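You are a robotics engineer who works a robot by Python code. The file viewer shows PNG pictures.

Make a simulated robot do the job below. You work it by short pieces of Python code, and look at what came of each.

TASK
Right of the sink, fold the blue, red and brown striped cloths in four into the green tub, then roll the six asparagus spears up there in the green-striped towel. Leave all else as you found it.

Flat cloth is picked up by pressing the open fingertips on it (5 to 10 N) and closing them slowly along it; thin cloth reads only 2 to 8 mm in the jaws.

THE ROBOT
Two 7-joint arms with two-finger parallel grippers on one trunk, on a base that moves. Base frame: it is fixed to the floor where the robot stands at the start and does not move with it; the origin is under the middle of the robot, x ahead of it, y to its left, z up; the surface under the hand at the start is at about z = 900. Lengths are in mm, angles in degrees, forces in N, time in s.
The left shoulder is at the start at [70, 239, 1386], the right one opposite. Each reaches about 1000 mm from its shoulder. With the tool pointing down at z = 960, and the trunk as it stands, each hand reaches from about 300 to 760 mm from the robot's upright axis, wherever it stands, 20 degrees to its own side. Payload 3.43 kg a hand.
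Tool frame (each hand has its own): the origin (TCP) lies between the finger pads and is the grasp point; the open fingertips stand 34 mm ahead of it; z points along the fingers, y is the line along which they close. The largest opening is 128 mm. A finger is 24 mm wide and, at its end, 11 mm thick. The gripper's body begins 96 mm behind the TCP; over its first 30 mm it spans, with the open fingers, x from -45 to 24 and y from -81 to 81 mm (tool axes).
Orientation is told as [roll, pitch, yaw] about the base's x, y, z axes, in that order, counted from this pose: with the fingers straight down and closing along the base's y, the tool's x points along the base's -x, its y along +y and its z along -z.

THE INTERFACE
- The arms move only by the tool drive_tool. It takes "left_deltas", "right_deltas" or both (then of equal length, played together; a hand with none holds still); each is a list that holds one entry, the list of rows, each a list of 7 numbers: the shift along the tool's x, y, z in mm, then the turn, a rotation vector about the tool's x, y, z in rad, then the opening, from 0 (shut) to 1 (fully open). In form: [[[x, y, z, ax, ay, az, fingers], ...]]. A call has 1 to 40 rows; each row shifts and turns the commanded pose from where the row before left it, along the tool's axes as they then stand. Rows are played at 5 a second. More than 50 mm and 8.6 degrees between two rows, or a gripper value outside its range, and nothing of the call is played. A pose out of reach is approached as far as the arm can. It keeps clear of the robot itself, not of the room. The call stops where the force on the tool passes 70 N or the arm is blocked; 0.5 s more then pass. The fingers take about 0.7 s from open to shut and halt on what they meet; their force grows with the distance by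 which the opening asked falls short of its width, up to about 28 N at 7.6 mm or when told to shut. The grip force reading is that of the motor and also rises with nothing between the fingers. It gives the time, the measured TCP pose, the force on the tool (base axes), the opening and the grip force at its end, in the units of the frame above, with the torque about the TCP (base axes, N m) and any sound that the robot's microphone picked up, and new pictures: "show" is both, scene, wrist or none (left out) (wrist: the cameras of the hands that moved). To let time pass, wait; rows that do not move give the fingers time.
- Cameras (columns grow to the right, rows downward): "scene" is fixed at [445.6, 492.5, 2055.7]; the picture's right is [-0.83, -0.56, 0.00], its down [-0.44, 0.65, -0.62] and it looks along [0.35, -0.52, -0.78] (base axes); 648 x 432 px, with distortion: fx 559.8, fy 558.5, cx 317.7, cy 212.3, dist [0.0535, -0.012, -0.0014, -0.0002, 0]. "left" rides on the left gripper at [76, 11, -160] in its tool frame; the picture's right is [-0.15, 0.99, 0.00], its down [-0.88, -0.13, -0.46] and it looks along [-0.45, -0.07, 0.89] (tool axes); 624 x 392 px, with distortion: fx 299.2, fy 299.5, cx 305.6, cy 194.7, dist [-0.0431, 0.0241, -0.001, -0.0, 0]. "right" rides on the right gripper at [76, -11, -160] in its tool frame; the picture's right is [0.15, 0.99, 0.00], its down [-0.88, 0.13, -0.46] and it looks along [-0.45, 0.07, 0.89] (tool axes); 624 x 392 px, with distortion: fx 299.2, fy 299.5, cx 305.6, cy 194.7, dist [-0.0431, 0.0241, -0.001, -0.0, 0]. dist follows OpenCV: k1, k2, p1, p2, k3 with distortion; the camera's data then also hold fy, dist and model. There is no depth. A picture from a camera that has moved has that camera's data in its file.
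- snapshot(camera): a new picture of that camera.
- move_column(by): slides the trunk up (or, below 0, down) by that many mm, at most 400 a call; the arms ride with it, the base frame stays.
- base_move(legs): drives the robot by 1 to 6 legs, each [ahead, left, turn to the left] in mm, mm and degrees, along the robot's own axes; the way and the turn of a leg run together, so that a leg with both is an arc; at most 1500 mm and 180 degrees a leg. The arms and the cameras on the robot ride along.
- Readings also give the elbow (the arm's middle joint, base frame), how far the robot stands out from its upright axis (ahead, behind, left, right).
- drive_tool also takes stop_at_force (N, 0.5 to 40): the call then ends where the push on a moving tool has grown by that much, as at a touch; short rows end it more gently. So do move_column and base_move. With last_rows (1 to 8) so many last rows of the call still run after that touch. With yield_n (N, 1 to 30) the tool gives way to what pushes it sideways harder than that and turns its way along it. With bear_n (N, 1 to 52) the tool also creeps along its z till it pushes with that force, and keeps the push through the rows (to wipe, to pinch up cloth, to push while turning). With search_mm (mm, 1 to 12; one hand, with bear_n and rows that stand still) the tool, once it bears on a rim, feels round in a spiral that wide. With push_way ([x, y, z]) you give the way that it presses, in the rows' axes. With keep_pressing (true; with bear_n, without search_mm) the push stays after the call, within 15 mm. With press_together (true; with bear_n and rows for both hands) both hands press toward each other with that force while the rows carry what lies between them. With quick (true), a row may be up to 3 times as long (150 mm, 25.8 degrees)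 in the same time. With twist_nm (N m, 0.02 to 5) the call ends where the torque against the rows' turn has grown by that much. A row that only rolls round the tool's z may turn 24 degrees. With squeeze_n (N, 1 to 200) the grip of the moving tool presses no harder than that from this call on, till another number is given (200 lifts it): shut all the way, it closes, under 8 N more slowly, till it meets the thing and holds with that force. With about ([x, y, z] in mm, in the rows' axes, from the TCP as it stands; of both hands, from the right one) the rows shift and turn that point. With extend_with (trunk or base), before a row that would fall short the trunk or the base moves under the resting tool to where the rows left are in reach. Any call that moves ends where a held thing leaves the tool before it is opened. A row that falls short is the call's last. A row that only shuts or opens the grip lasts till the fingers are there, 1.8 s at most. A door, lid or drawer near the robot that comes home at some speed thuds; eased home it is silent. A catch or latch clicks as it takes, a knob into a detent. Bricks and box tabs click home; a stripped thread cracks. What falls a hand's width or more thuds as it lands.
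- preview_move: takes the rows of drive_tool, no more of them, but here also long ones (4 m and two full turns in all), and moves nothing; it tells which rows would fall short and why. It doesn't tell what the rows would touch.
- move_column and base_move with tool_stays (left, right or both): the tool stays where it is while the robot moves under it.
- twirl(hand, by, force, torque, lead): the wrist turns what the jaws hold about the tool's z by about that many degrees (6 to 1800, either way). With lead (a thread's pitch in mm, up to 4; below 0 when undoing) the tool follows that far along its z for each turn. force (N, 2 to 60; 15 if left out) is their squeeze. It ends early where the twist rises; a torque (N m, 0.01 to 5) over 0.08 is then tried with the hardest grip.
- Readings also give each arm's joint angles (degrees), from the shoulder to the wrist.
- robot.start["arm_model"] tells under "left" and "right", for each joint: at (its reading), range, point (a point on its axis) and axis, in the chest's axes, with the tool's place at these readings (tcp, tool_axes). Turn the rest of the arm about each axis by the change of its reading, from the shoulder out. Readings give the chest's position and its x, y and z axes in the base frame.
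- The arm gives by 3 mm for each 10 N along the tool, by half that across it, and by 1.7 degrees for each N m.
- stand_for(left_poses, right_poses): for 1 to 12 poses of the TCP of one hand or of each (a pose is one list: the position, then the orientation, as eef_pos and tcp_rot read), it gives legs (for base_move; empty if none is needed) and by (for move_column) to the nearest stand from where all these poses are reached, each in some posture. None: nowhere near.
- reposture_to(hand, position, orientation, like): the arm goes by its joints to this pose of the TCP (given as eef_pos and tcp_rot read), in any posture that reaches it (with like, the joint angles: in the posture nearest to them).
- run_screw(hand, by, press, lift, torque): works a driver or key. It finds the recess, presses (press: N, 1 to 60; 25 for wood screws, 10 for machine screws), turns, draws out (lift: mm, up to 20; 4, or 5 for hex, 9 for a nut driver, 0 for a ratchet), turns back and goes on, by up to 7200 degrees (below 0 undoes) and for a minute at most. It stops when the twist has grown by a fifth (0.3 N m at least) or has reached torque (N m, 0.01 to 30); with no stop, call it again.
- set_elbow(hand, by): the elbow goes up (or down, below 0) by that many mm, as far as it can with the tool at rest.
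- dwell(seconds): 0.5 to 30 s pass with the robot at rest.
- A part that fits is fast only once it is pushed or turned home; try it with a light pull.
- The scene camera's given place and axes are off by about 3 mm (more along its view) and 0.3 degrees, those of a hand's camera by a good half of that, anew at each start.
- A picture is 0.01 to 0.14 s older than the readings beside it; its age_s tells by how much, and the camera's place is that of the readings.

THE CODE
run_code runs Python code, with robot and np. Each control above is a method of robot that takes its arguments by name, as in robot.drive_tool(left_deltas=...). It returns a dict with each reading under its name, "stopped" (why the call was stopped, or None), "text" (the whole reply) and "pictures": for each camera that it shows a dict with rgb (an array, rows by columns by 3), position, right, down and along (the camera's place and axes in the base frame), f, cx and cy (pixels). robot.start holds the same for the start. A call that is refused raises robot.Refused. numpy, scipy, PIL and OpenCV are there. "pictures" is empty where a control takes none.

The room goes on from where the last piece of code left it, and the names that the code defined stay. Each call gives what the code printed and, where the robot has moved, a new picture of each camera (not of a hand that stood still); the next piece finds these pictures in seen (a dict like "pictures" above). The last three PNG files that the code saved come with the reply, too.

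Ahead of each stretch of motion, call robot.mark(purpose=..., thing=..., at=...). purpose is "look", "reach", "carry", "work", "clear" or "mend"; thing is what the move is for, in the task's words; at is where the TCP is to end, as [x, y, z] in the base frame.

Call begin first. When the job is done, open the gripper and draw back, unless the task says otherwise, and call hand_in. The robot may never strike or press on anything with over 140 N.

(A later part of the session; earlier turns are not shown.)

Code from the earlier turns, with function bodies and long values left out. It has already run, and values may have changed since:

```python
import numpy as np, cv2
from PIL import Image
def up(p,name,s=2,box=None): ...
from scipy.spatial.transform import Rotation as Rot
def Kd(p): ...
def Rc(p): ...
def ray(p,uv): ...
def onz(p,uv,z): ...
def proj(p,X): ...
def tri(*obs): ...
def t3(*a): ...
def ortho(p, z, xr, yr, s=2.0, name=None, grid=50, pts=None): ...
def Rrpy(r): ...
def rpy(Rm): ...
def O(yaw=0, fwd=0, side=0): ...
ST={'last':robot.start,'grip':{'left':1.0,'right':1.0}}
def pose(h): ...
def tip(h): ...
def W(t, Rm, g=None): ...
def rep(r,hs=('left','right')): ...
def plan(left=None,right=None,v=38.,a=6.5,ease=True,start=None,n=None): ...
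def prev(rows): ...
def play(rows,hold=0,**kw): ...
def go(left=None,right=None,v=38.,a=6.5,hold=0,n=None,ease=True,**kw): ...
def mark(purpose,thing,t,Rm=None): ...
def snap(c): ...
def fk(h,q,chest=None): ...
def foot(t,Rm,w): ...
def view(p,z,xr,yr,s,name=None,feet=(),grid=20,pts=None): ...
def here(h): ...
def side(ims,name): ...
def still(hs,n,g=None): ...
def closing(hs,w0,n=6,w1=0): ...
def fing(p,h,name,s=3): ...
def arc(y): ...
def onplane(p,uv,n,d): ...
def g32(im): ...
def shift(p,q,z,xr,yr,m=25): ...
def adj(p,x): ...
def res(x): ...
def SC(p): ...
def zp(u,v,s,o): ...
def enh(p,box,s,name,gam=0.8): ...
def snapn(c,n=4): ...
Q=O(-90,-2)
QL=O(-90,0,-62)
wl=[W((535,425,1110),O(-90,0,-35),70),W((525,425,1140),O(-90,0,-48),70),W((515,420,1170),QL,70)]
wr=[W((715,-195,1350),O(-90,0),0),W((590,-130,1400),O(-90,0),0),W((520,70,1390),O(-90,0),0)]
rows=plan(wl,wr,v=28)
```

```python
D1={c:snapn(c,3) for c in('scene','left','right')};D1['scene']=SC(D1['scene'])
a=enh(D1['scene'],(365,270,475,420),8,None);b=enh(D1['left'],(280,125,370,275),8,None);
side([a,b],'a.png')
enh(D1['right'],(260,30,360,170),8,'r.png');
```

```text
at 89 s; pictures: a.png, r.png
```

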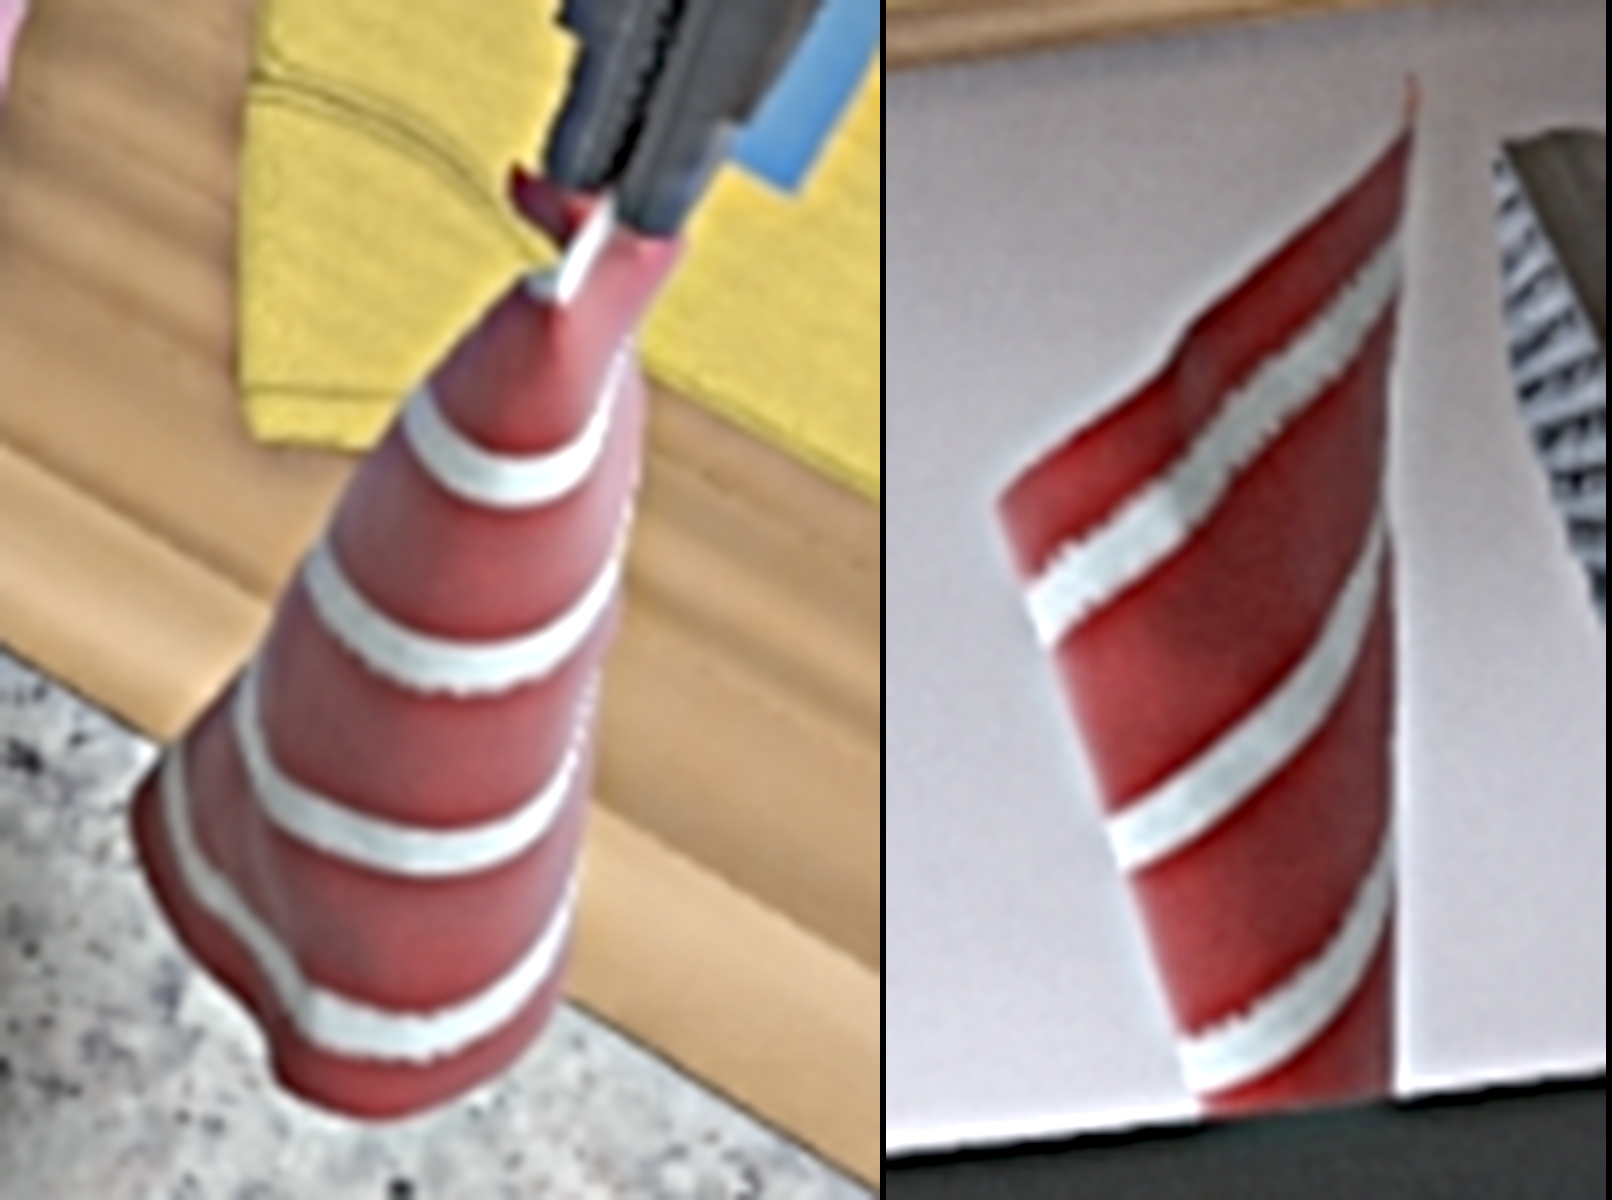

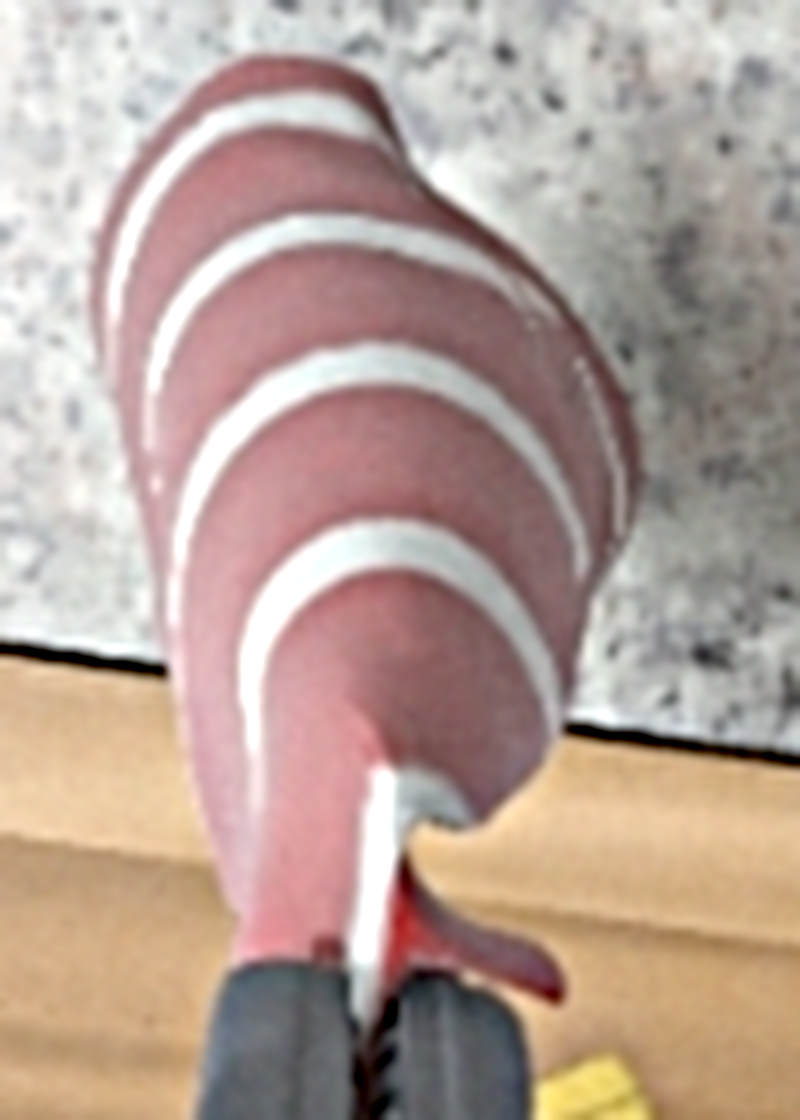

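```python
mark('work','red striped cloth',(520,70,1390))
r=go(None,[W((520,70,1390),O(-25),0),W((520,70,1390),O(40),0)],a=7.5,hold=4)
D2={c:snapn(c,2) for c in('scene','left','right')};D2['scene']=SC(D2['scene'])
a=enh(D2['scene'],(365,270,475,430),7,None);b=enh(D2['left'],(260,115,390,275),7,None);
side([a,b],'a.png')
```

```text
t 93.4 stopped: None
  right tip [ 519.9   71.  1390.2] rpy [-0.2, 0.3, 39.9] F [0.3, -0.2, -0.2] w 2.3 gf 28.3 q [116, 6, -81, 86, -65, 102, -135] elb [455.0, -253.0, 1579.0]
  | left_mean force: [2.76, 0.03, -2.79]
  | right_mean force: [0.39, -0.28, -0.35]
  | right joints allow a turn about the tool's z of: [350.0, -40.0]
at 95 s; pictures: scene, right, a.png
```

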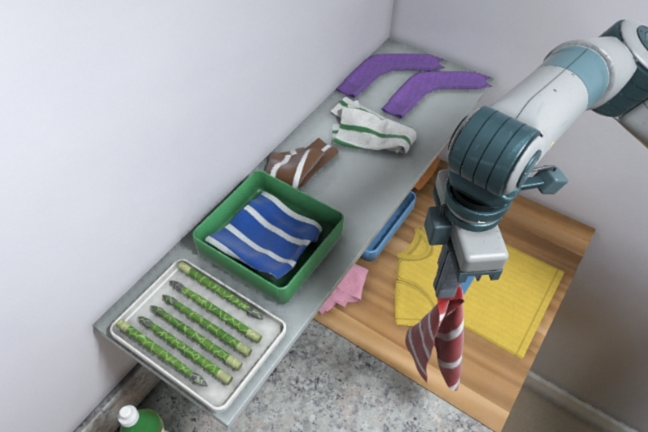

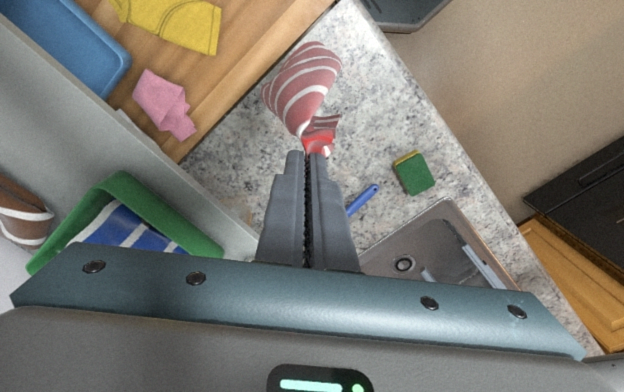

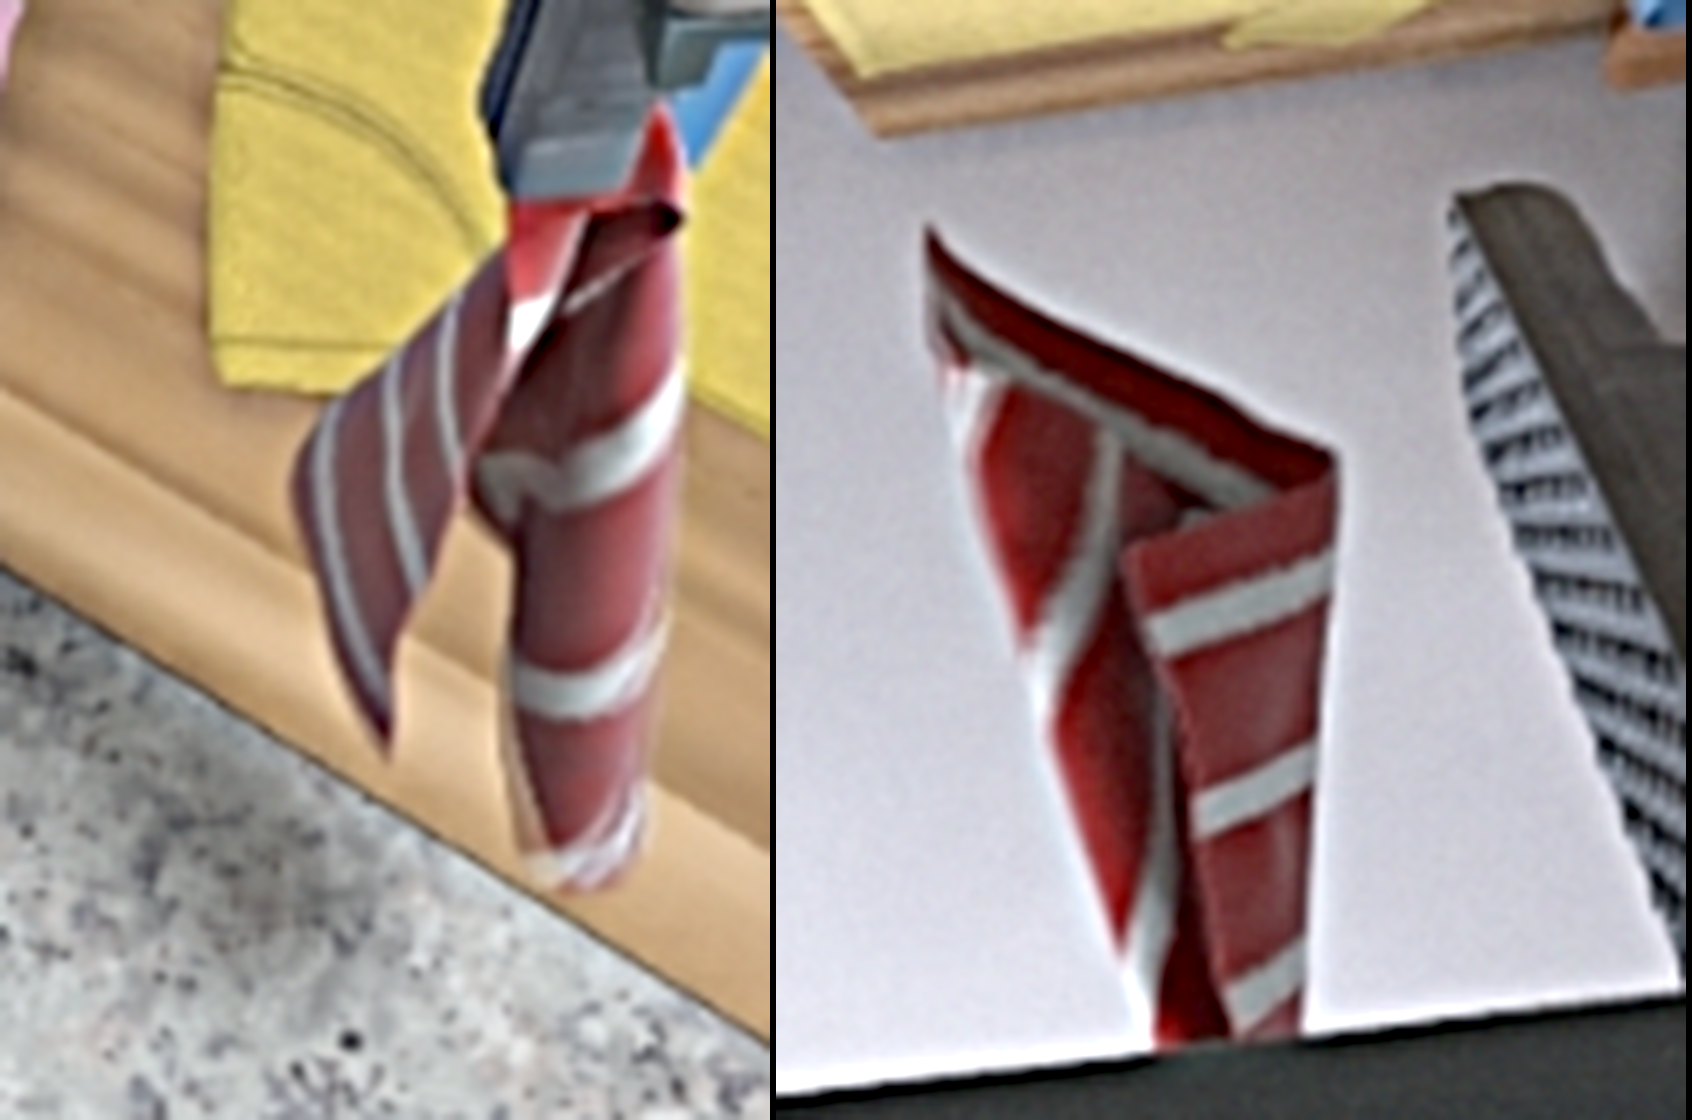

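```python
D2={c:snapn(c,2) for c in('scene','left','right')};D2['scene']=SC(D2['scene'])
def crop(p,box,s,name=None,gam=0.75,step=10):
    im=enh(p,box,s,None,gam).copy()
    for u in range((box[0]//step+1)*step,box[2],step):
        x=int((u-box[0]+0.5)*s);cv2.line(im,(x,0),(x,8),(255,255,0),1);cv2.putText(im,str(u),(x-14,22),0,0.42,(255,255,0),1,cv2.LINE_AA)
    for v in range((box[1]//step+1)*step,box[3],step):
        y=int((v-box[1]+0.5)*s);cv2.line(im,(0,y),(8,y),(255,255,0),1);cv2.putText(im,str(v),(10,y+4),0,0.42,(255,255,0),1,cv2.LINE_AA)
    if name: Image.fromarray(im).save(name)
    return im
side([crop(D2['scene'],(390,280,480,400),8),crop(D2['left'],(260,135,370,275),7)],'a.png')
crop(D2['right'],(250,30,360,170),8,'r.png');
print(ST['last']['time'],robot.snapshot(camera='left')['text'][:200])
```

```text
93.4 taken
at 97 s; pictures: a.png, r.png
```

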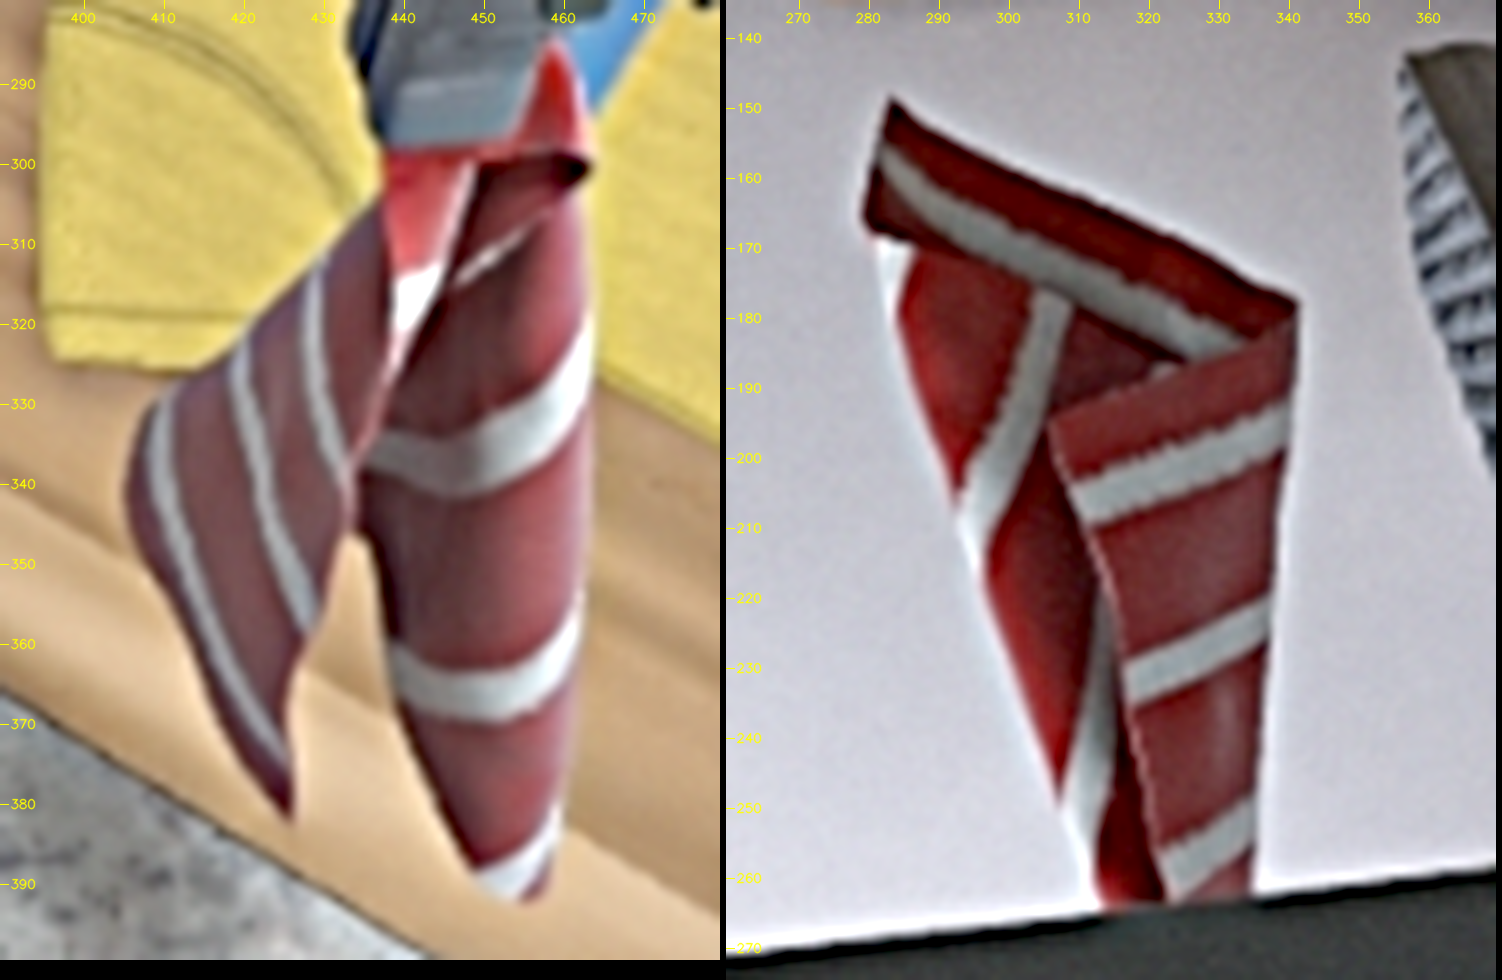

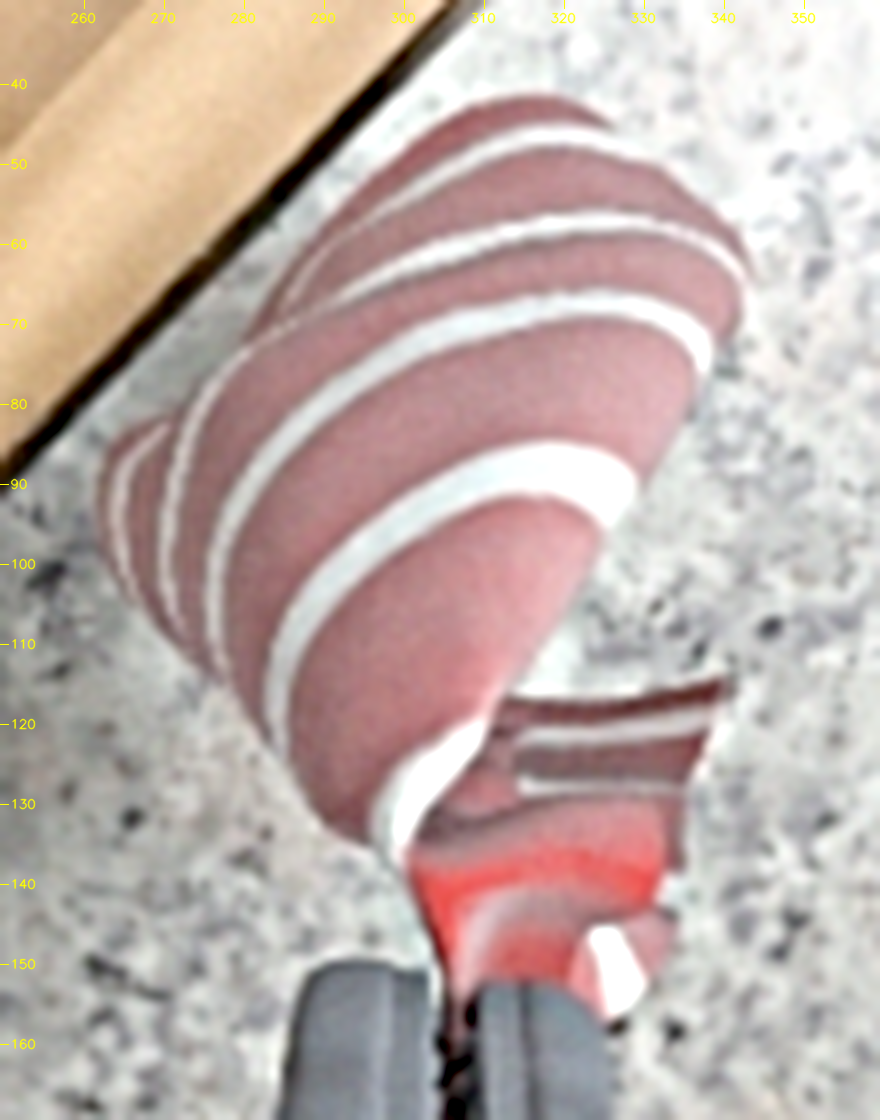

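```python
s,l,rr=D2['scene'],D2['left'],D2['right']
print('K4',tri((s,(426,382.5)),(l,(305.7,195)),(rr,(341.5,114))))
print('S1 end',tri((s,(425,375)),(l,(310,206.5)),(rr,(339,119.5))))
print('S2 end',tri((s,(428.5,357)),(l,(317,232))))
print('S3 end',tri((s,(433,339)),(l,(322.5,260))))
print('bottom bend',tri((s,(405.5,340)),(l,(341,178))))
print('K3',tri((l,(283.3,148.5)),(s,(456,392))),tri((l,(283.3,148.5)),(rr,(343.5,64))))
print('left cam',l['position'],'right tip',tip('right'))
```

```text
K4 (array([ 489.8,  106.1, 1182.8]), [2.0, 1.8, 0.2])
S1 end (array([ 495.2,  105. , 1203.5]), [1.8, 1.3, 0.6])
S2 end (array([ 501. ,   98.5, 1250. ]), [1.6, 1.6])
S3 end (array([ 504.4,   94.9, 1300.9]), [1.4, 1.4])
bottom bend (array([ 556.2,   48.5, 1157.8]), [3.3, 3.3])
K3 (array([ 449. ,   47.7, 1085.5]), [6.7, 6.7]) (array([ 451.8,   69.7, 1090.4]), [6.6, 6.6])
left cam [ 526.1  626.9 1194.1] right tip [ 519.93955659   70.99475925 1390.2006732 ]
at 97 s; pictures: none, as the robot has not moved
```

```python
a=onz(rr,(341.5,114),1183);b=onz(rr,(314,117),1170);print(a,b,np.degrees(np.arctan2((a-b)[1],(a-b)[0])))
QL=O(-90,0,-72)
rows=plan([W((527,185,1225),QL,44)],[W((520,70,1390),O(-8),0)],v=25,a=5);prev(rows)
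```

```text
[ 490.0205819   105.97030717 1183.        ] [ 521.47419086   87.08799793 1170.        ] 149.0226586059589
rows 12 every row is in reach
at 97 s; pictures: scene
```

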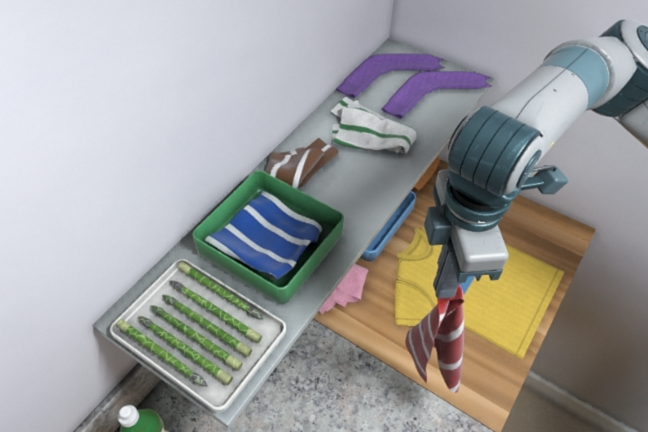

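```python
mark('reach','red striped cloth',(535,97,1196),QL)
r=go([W((535,180,1222),QL,44)],[W((520,70,1390),O(-18),0)],v=22,a=5,hold=8)
def three(n=2):
    D={c:snapn(c,n) for c in('scene','left','right')};D['scene']=SC(D['scene']);return D
def around(p,X,rad,s,name=None):
    u,v=proj(p,X)[0];H,Wd=p['rgb'].shape[:2]
    u0=int(np.clip(u-rad,0,Wd-2*rad));v0=int(np.clip(v-rad,0,H-2*rad))
    im=crop(p,(u0,v0,u0+2*rad,v0+2*rad),s)
    cv2.circle(im,(int((u-u0+.5)*s),int((v-v0+.5)*s)),6,(0,255,255),1)
    return im
D3=three()
X=(534.5,114.7,1183)
side([around(D3['scene'],X,45,7),around(D3['left'],X,80,4),around(D3['right'],X,45,7)],'a.png')
```

```text
t 101.8 stopped: None
  left tip [ 534.7  179.7 1222.8] rpy [-0.5, -72.1, -89.8] F [3.6, -0.1, -3.4] w 44.2 gf 0.2 q [73, 68, -81, 108, 152, -51, -81] elb [253.0, 625.0, 1340.0]
  right tip [ 520.2   69.8 1390.1] rpy [0.1, 0.0, -17.9] F [0.3, 0.0, -0.4] w 2.3 gf 27.7 q [122, 7, -90, 87, -59, 95, -81] elb [436.0, -259.0, 1613.0]
  | left_mean force: [3.24, -0.35, -3.36]
  | right_mean force: [0.31, -0.13, -0.49]
  | left joints allow a turn about the tool's z of: [100.0, -260.0]
  | right joints allow a turn about the tool's z of: [290.0, -100.0]
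at 102 s; pictures: scene, right, left, a.png
```

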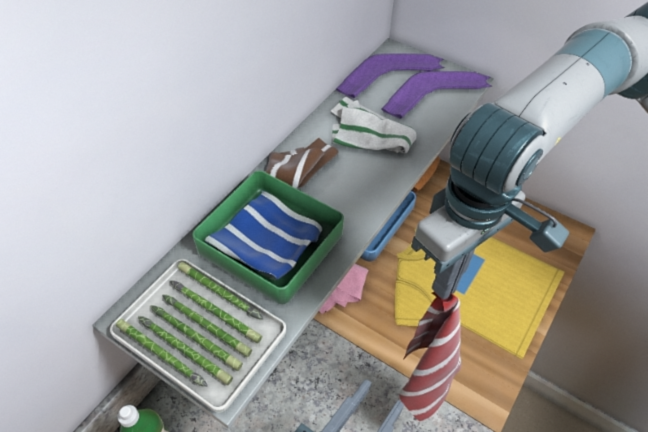

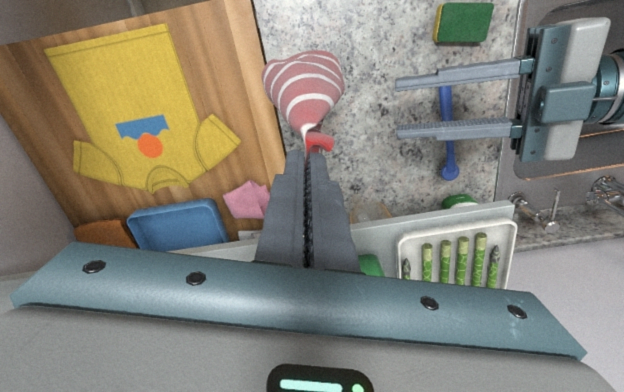

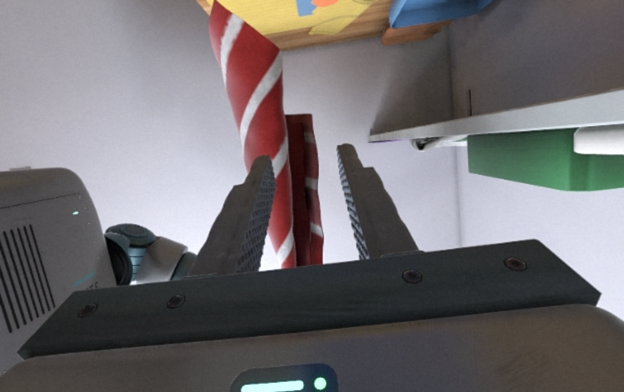

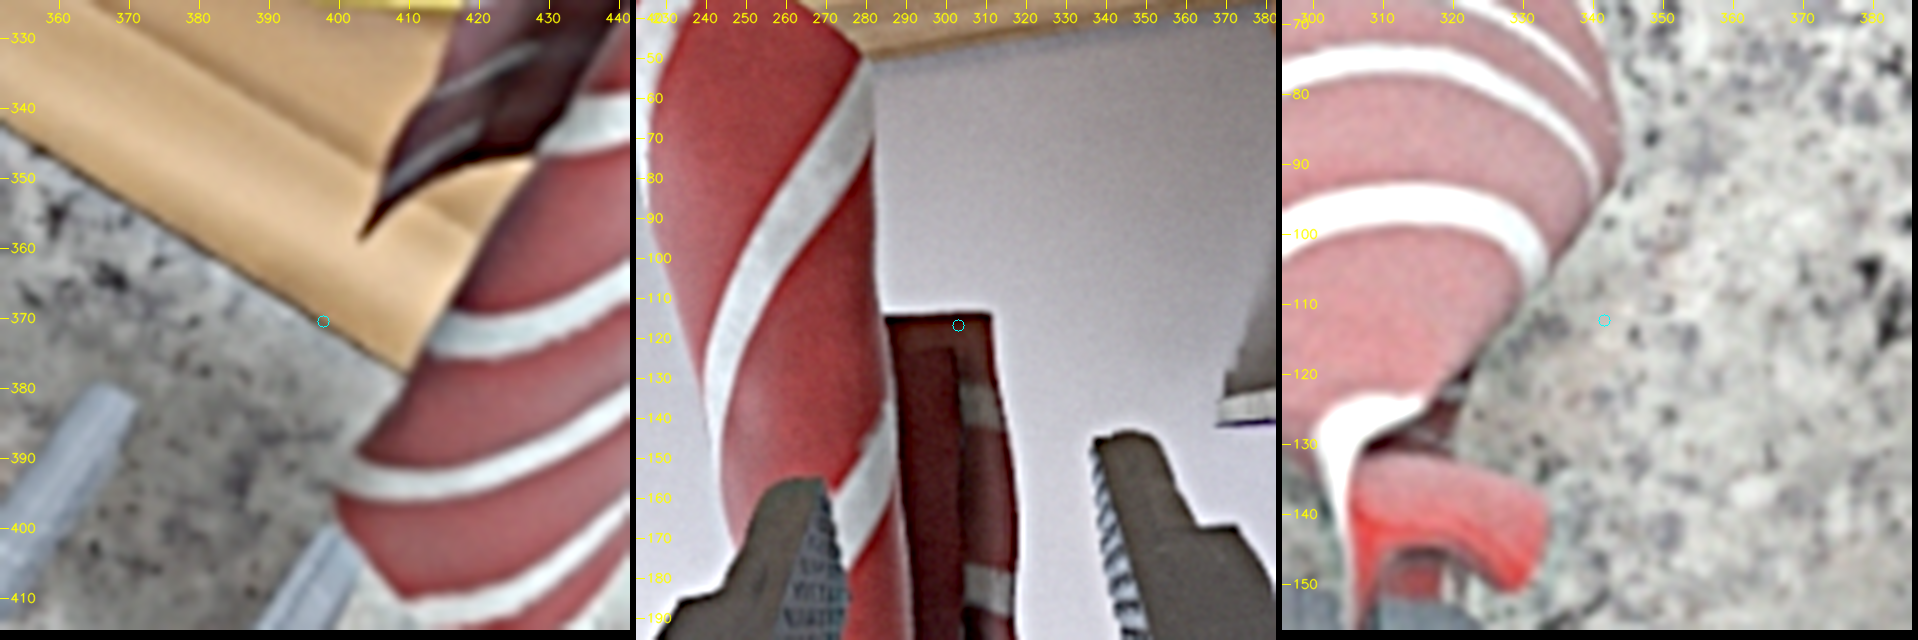

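```python
import time
ims=[]
for i in range(4):
    time.sleep(0.5); p=snap('left'); ims.append(crop(p,(230,60,370,220),3))
side(ims,'b.png')
D3=three()
side([around(D3['scene'],X,45,7),around(D3['left'],X,80,4),around(D3['right'],X,45,7)],'a.png')
```

```text
at 102 s; pictures: b.png, a.png
```

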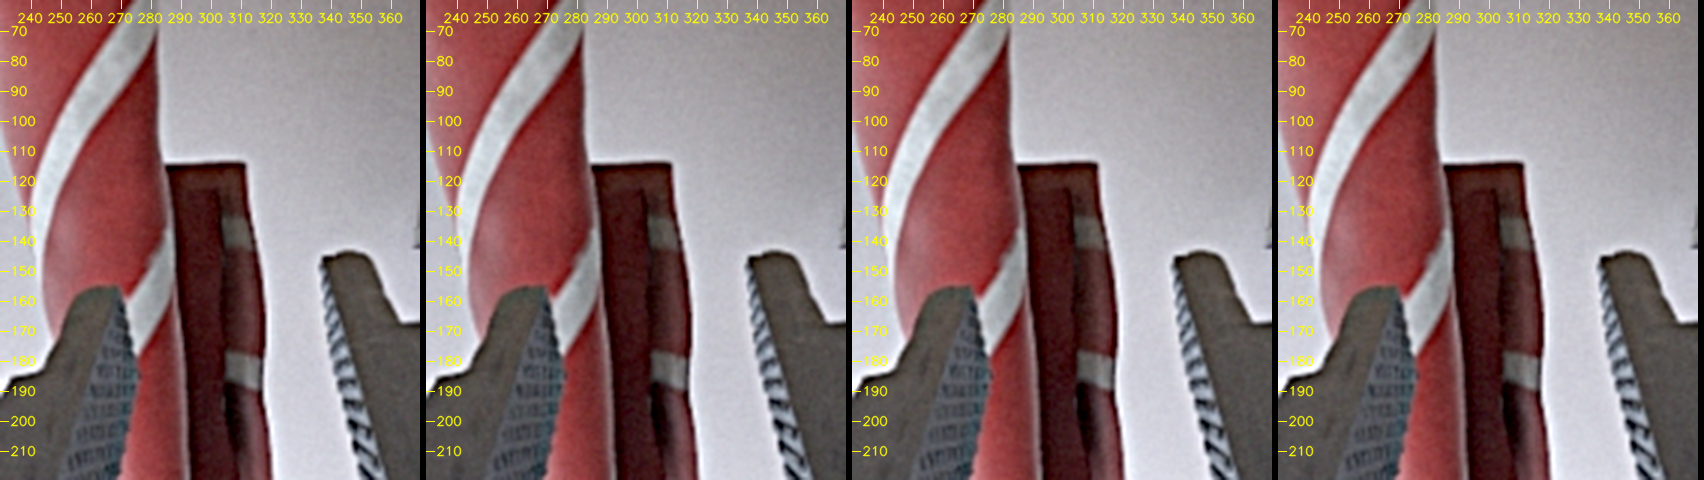

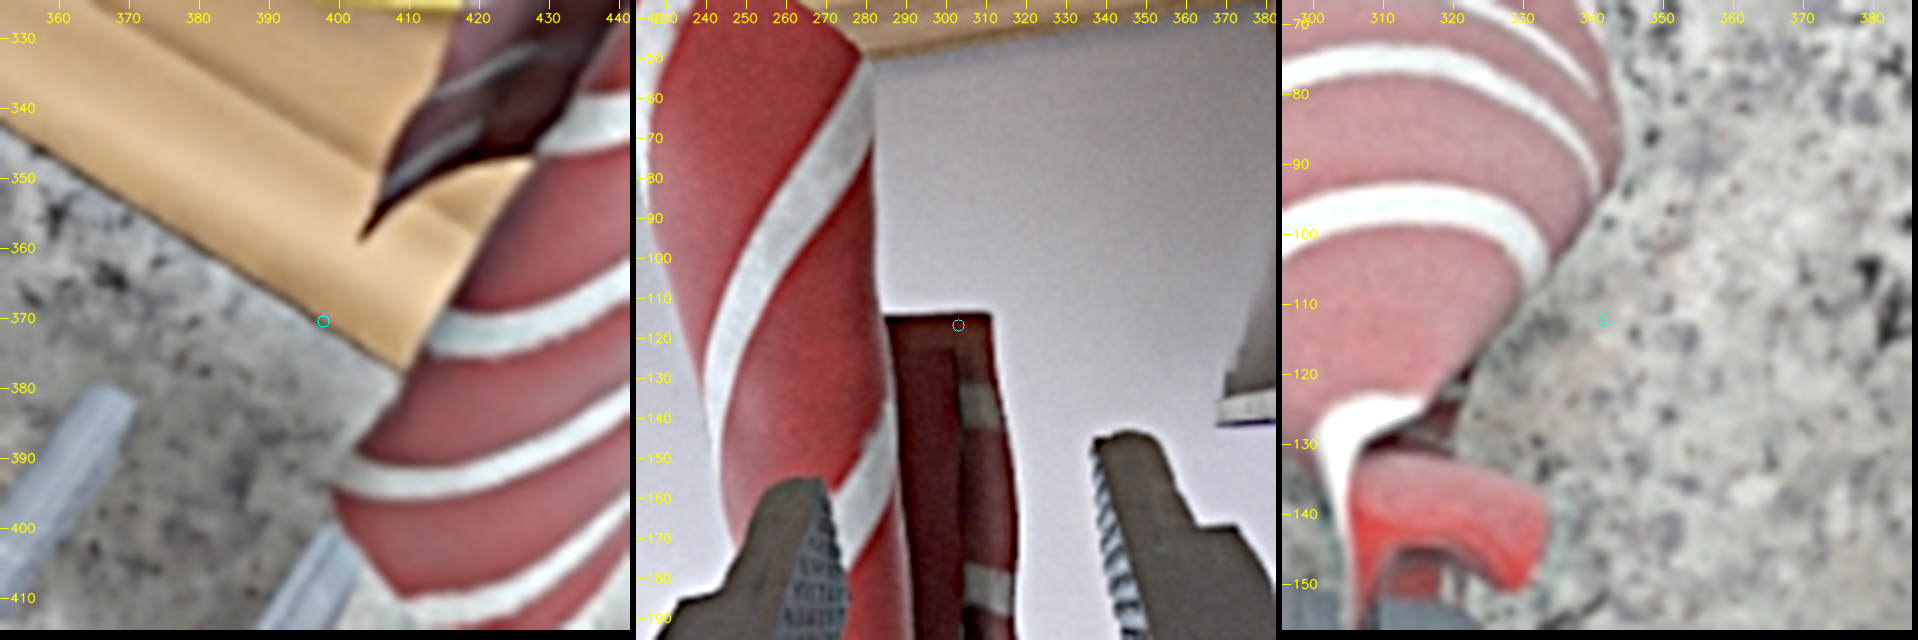

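```python
s,l,rr=D3['scene'],D3['left'],D3['right']
print('K4',tri((s,(403,359)),(l,(311.3,114))))
print('S1',tri((s,(406,352)),(l,(313.5,137))))
for uv in [(410,351),(417,347.3),(427,346.5)]:
    best=min((tri((s,uv),(l,(u,114.3))) for u in np.arange(270,312,1.)),key=lambda t:t[1][0]);print(uv,best)
print('roll edge',tri((s,(412.5,372)),(l,(287,143))),tri((s,(401,391)),(l,(281,58))))
```

```text
K4 (array([ 539.5,   90.7, 1178.8]), [2.1, 2.1])
S1 (array([ 538.7,   87.4, 1200.6]), [2.0, 2.0])
(410, 351) (array([ 534.8,   70.8, 1176.4]), [0.0, 0.0])
(417, 347.3) (array([ 528.8,   57.2, 1174.2]), [0.1, 0.1])
(427, 346.5) (array([ 516. ,   44.8, 1171.1]), [0.1, 0.1])
roll edge (array([ 514.2,  112.1, 1203.3]), [2.3, 2.3]) (array([ 520.5,  120.4, 1132. ]), [2.4, 2.4])
at 102 s; pictures: none, as the robot has not moved
```

```python
def RZ(a): return Rot.from_euler('z',a,degrees=True).as_matrix()
QL=RZ(-13)@O(-90,0,-72)
mark('reach','red striped cloth',(535,72,1191),QL)
r=go([W((549,132,1211),QL,24),W((535.5,72,1191),QL,24)],None,v=[16,12],hold=1)
D4=three(1);X=(539,90,1179)
side([around(D4['scene'],X,45,7),around(D4['left'],X,80,4),around(D4['right'],X,45,7)],'a.png')
```

```text
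t 104.7 stopped: None
  left tip [ 536.    71.6 1190.7] rpy [0.1, -72.1, -103.0] F [2.8, -0.3, -3.2] w 23.1 gf 0.0 q [68, 51, -76, 102, 144, -55, -78] elb [344.0, 554.0, 1287.0]
  | left joints allow a turn about the tool's z of: [110.0, -260.0]
at 105 s; pictures: scene, left, a.png
```

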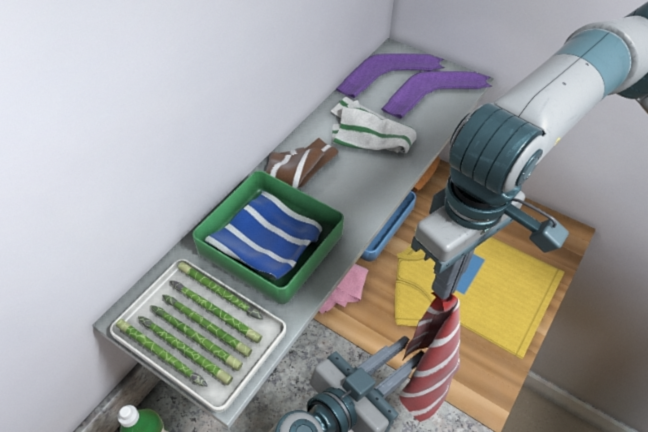

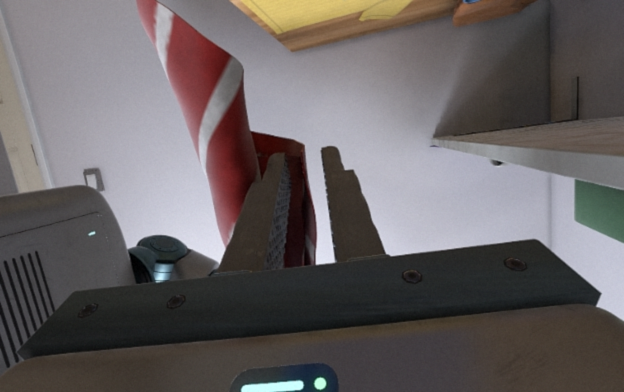

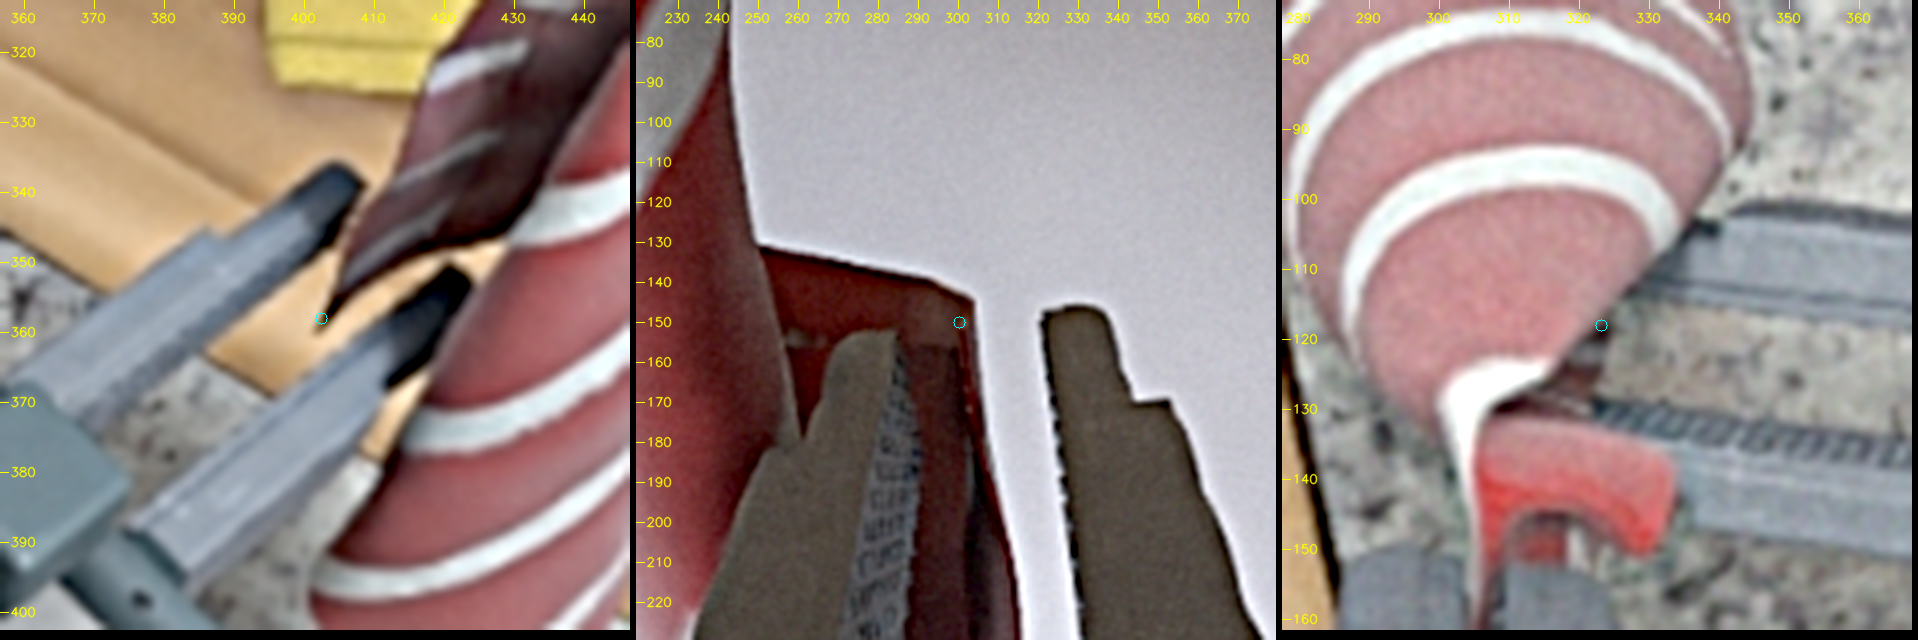

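```python
mark('work','red striped cloth',(560,262,1200))
r=play({'left':[[0]*6+[0.0]]})
wl=[];wr=[]
pr0=tip('right');pr1=np.array([565,66,1200.]);d0=np.linalg.norm(tip('left')-pr0);print(d0)
for f in (0.25,0.5,0.75,1.0):
    ph=np.radians(90*f);pr=pr0+(pr1-pr0)*f;d=d0-8*np.sin(np.pi*f)-3*f
    dx=16*(1-f)
    wl.append(W(pr+[dx,d*np.sin(ph),-d*np.cos(ph)],RZ(-13*(1-f))@O(-90,20*f,-72+78*f),0))
    wr.append(W(pr,O(-18*(1-f),20*f,6*f),0))
rows=plan(wl,wr,v=22,a=5.5);prev(rows)
```

```text
t 105.5 stopped: None
  left tip [ 535.7   71.8 1190.8] rpy [0.0, -72.2, -102.8] F [2.8, -0.4, -3.0] w 1.8 gf 27.7 q [68, 51, -76, 102, 144, -55, -78] elb [344.0, 555.0, 1287.0]
  | left_mean force: [2.95, -0.41, -3.01]
  | right_mean force: [0.23, -0.52, -0.51]
  | left joints allow a turn about the tool's z of: [110.0, -260.0]
199.69544172805274
rows 17 every row is in reach
at 106 s; pictures: scene, left
```

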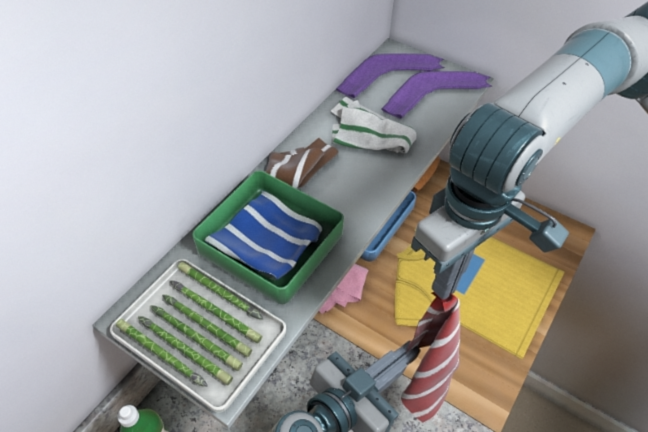

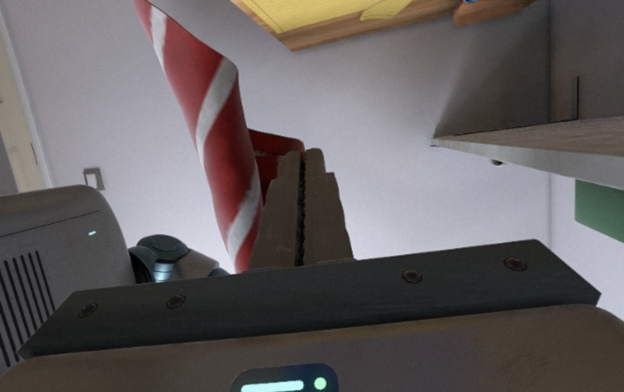

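```python
r=play(rows,hold=3)
```

```text
t 110.6 stopped: None
  left tip [ 564.7  262.  1200.6] rpy [20.1, 6.1, -89.8] F [0.8, -0.6, -0.2] w 1.8 gf 27.5 q [106, 51, -98, 128, 79, -89, -14] elb [355.0, 552.0, 1464.0]
  right tip [ 565.4   65.8 1199.9] rpy [6.4, -20.1, -2.3] F [-0.3, 0.2, -0.2] w 2.3 gf 27.7 q [110, 11, -102, 112, -96, 73, -76] elb [473.0, -292.0, 1529.0]
  | left_mean force: [0.68, -0.41, -0.35]
  | right_mean force: [-0.19, 0.22, -0.12]
  | left joints allow a turn about the tool's z of: [160.0, -190.0]
  | right joints allow a turn about the tool's z of: [250.0, -90.0]
at 111 s; pictures: scene, right, left
```

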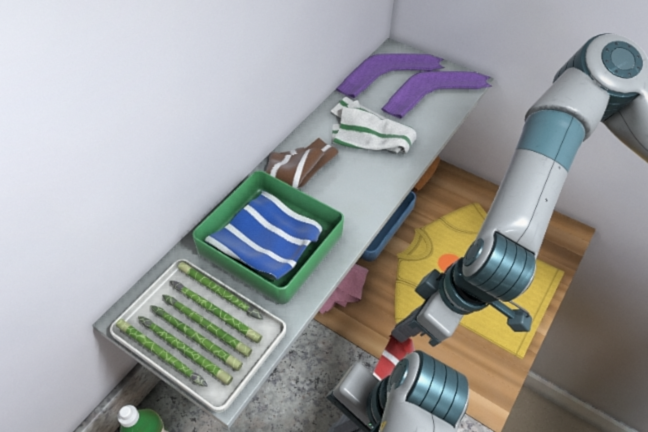

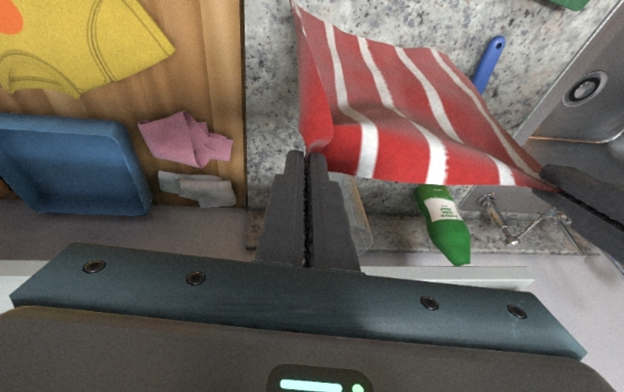

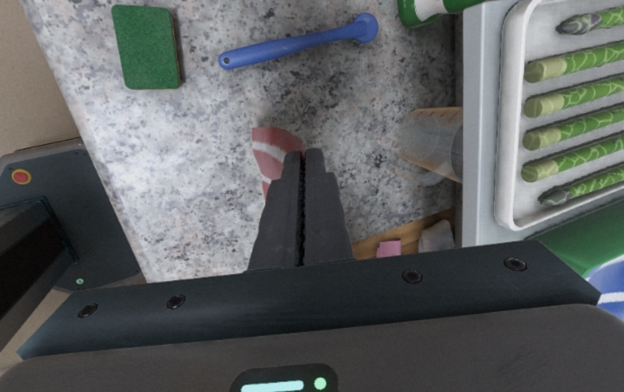

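```python
D5=three(2)
crop(D5['right'],(260,0,580,220),5,'r.png',step=20);crop(D5['left'],(220,100,360,230),6,'l.png');
```

```text
at 112 s; pictures: r.png, l.png
```

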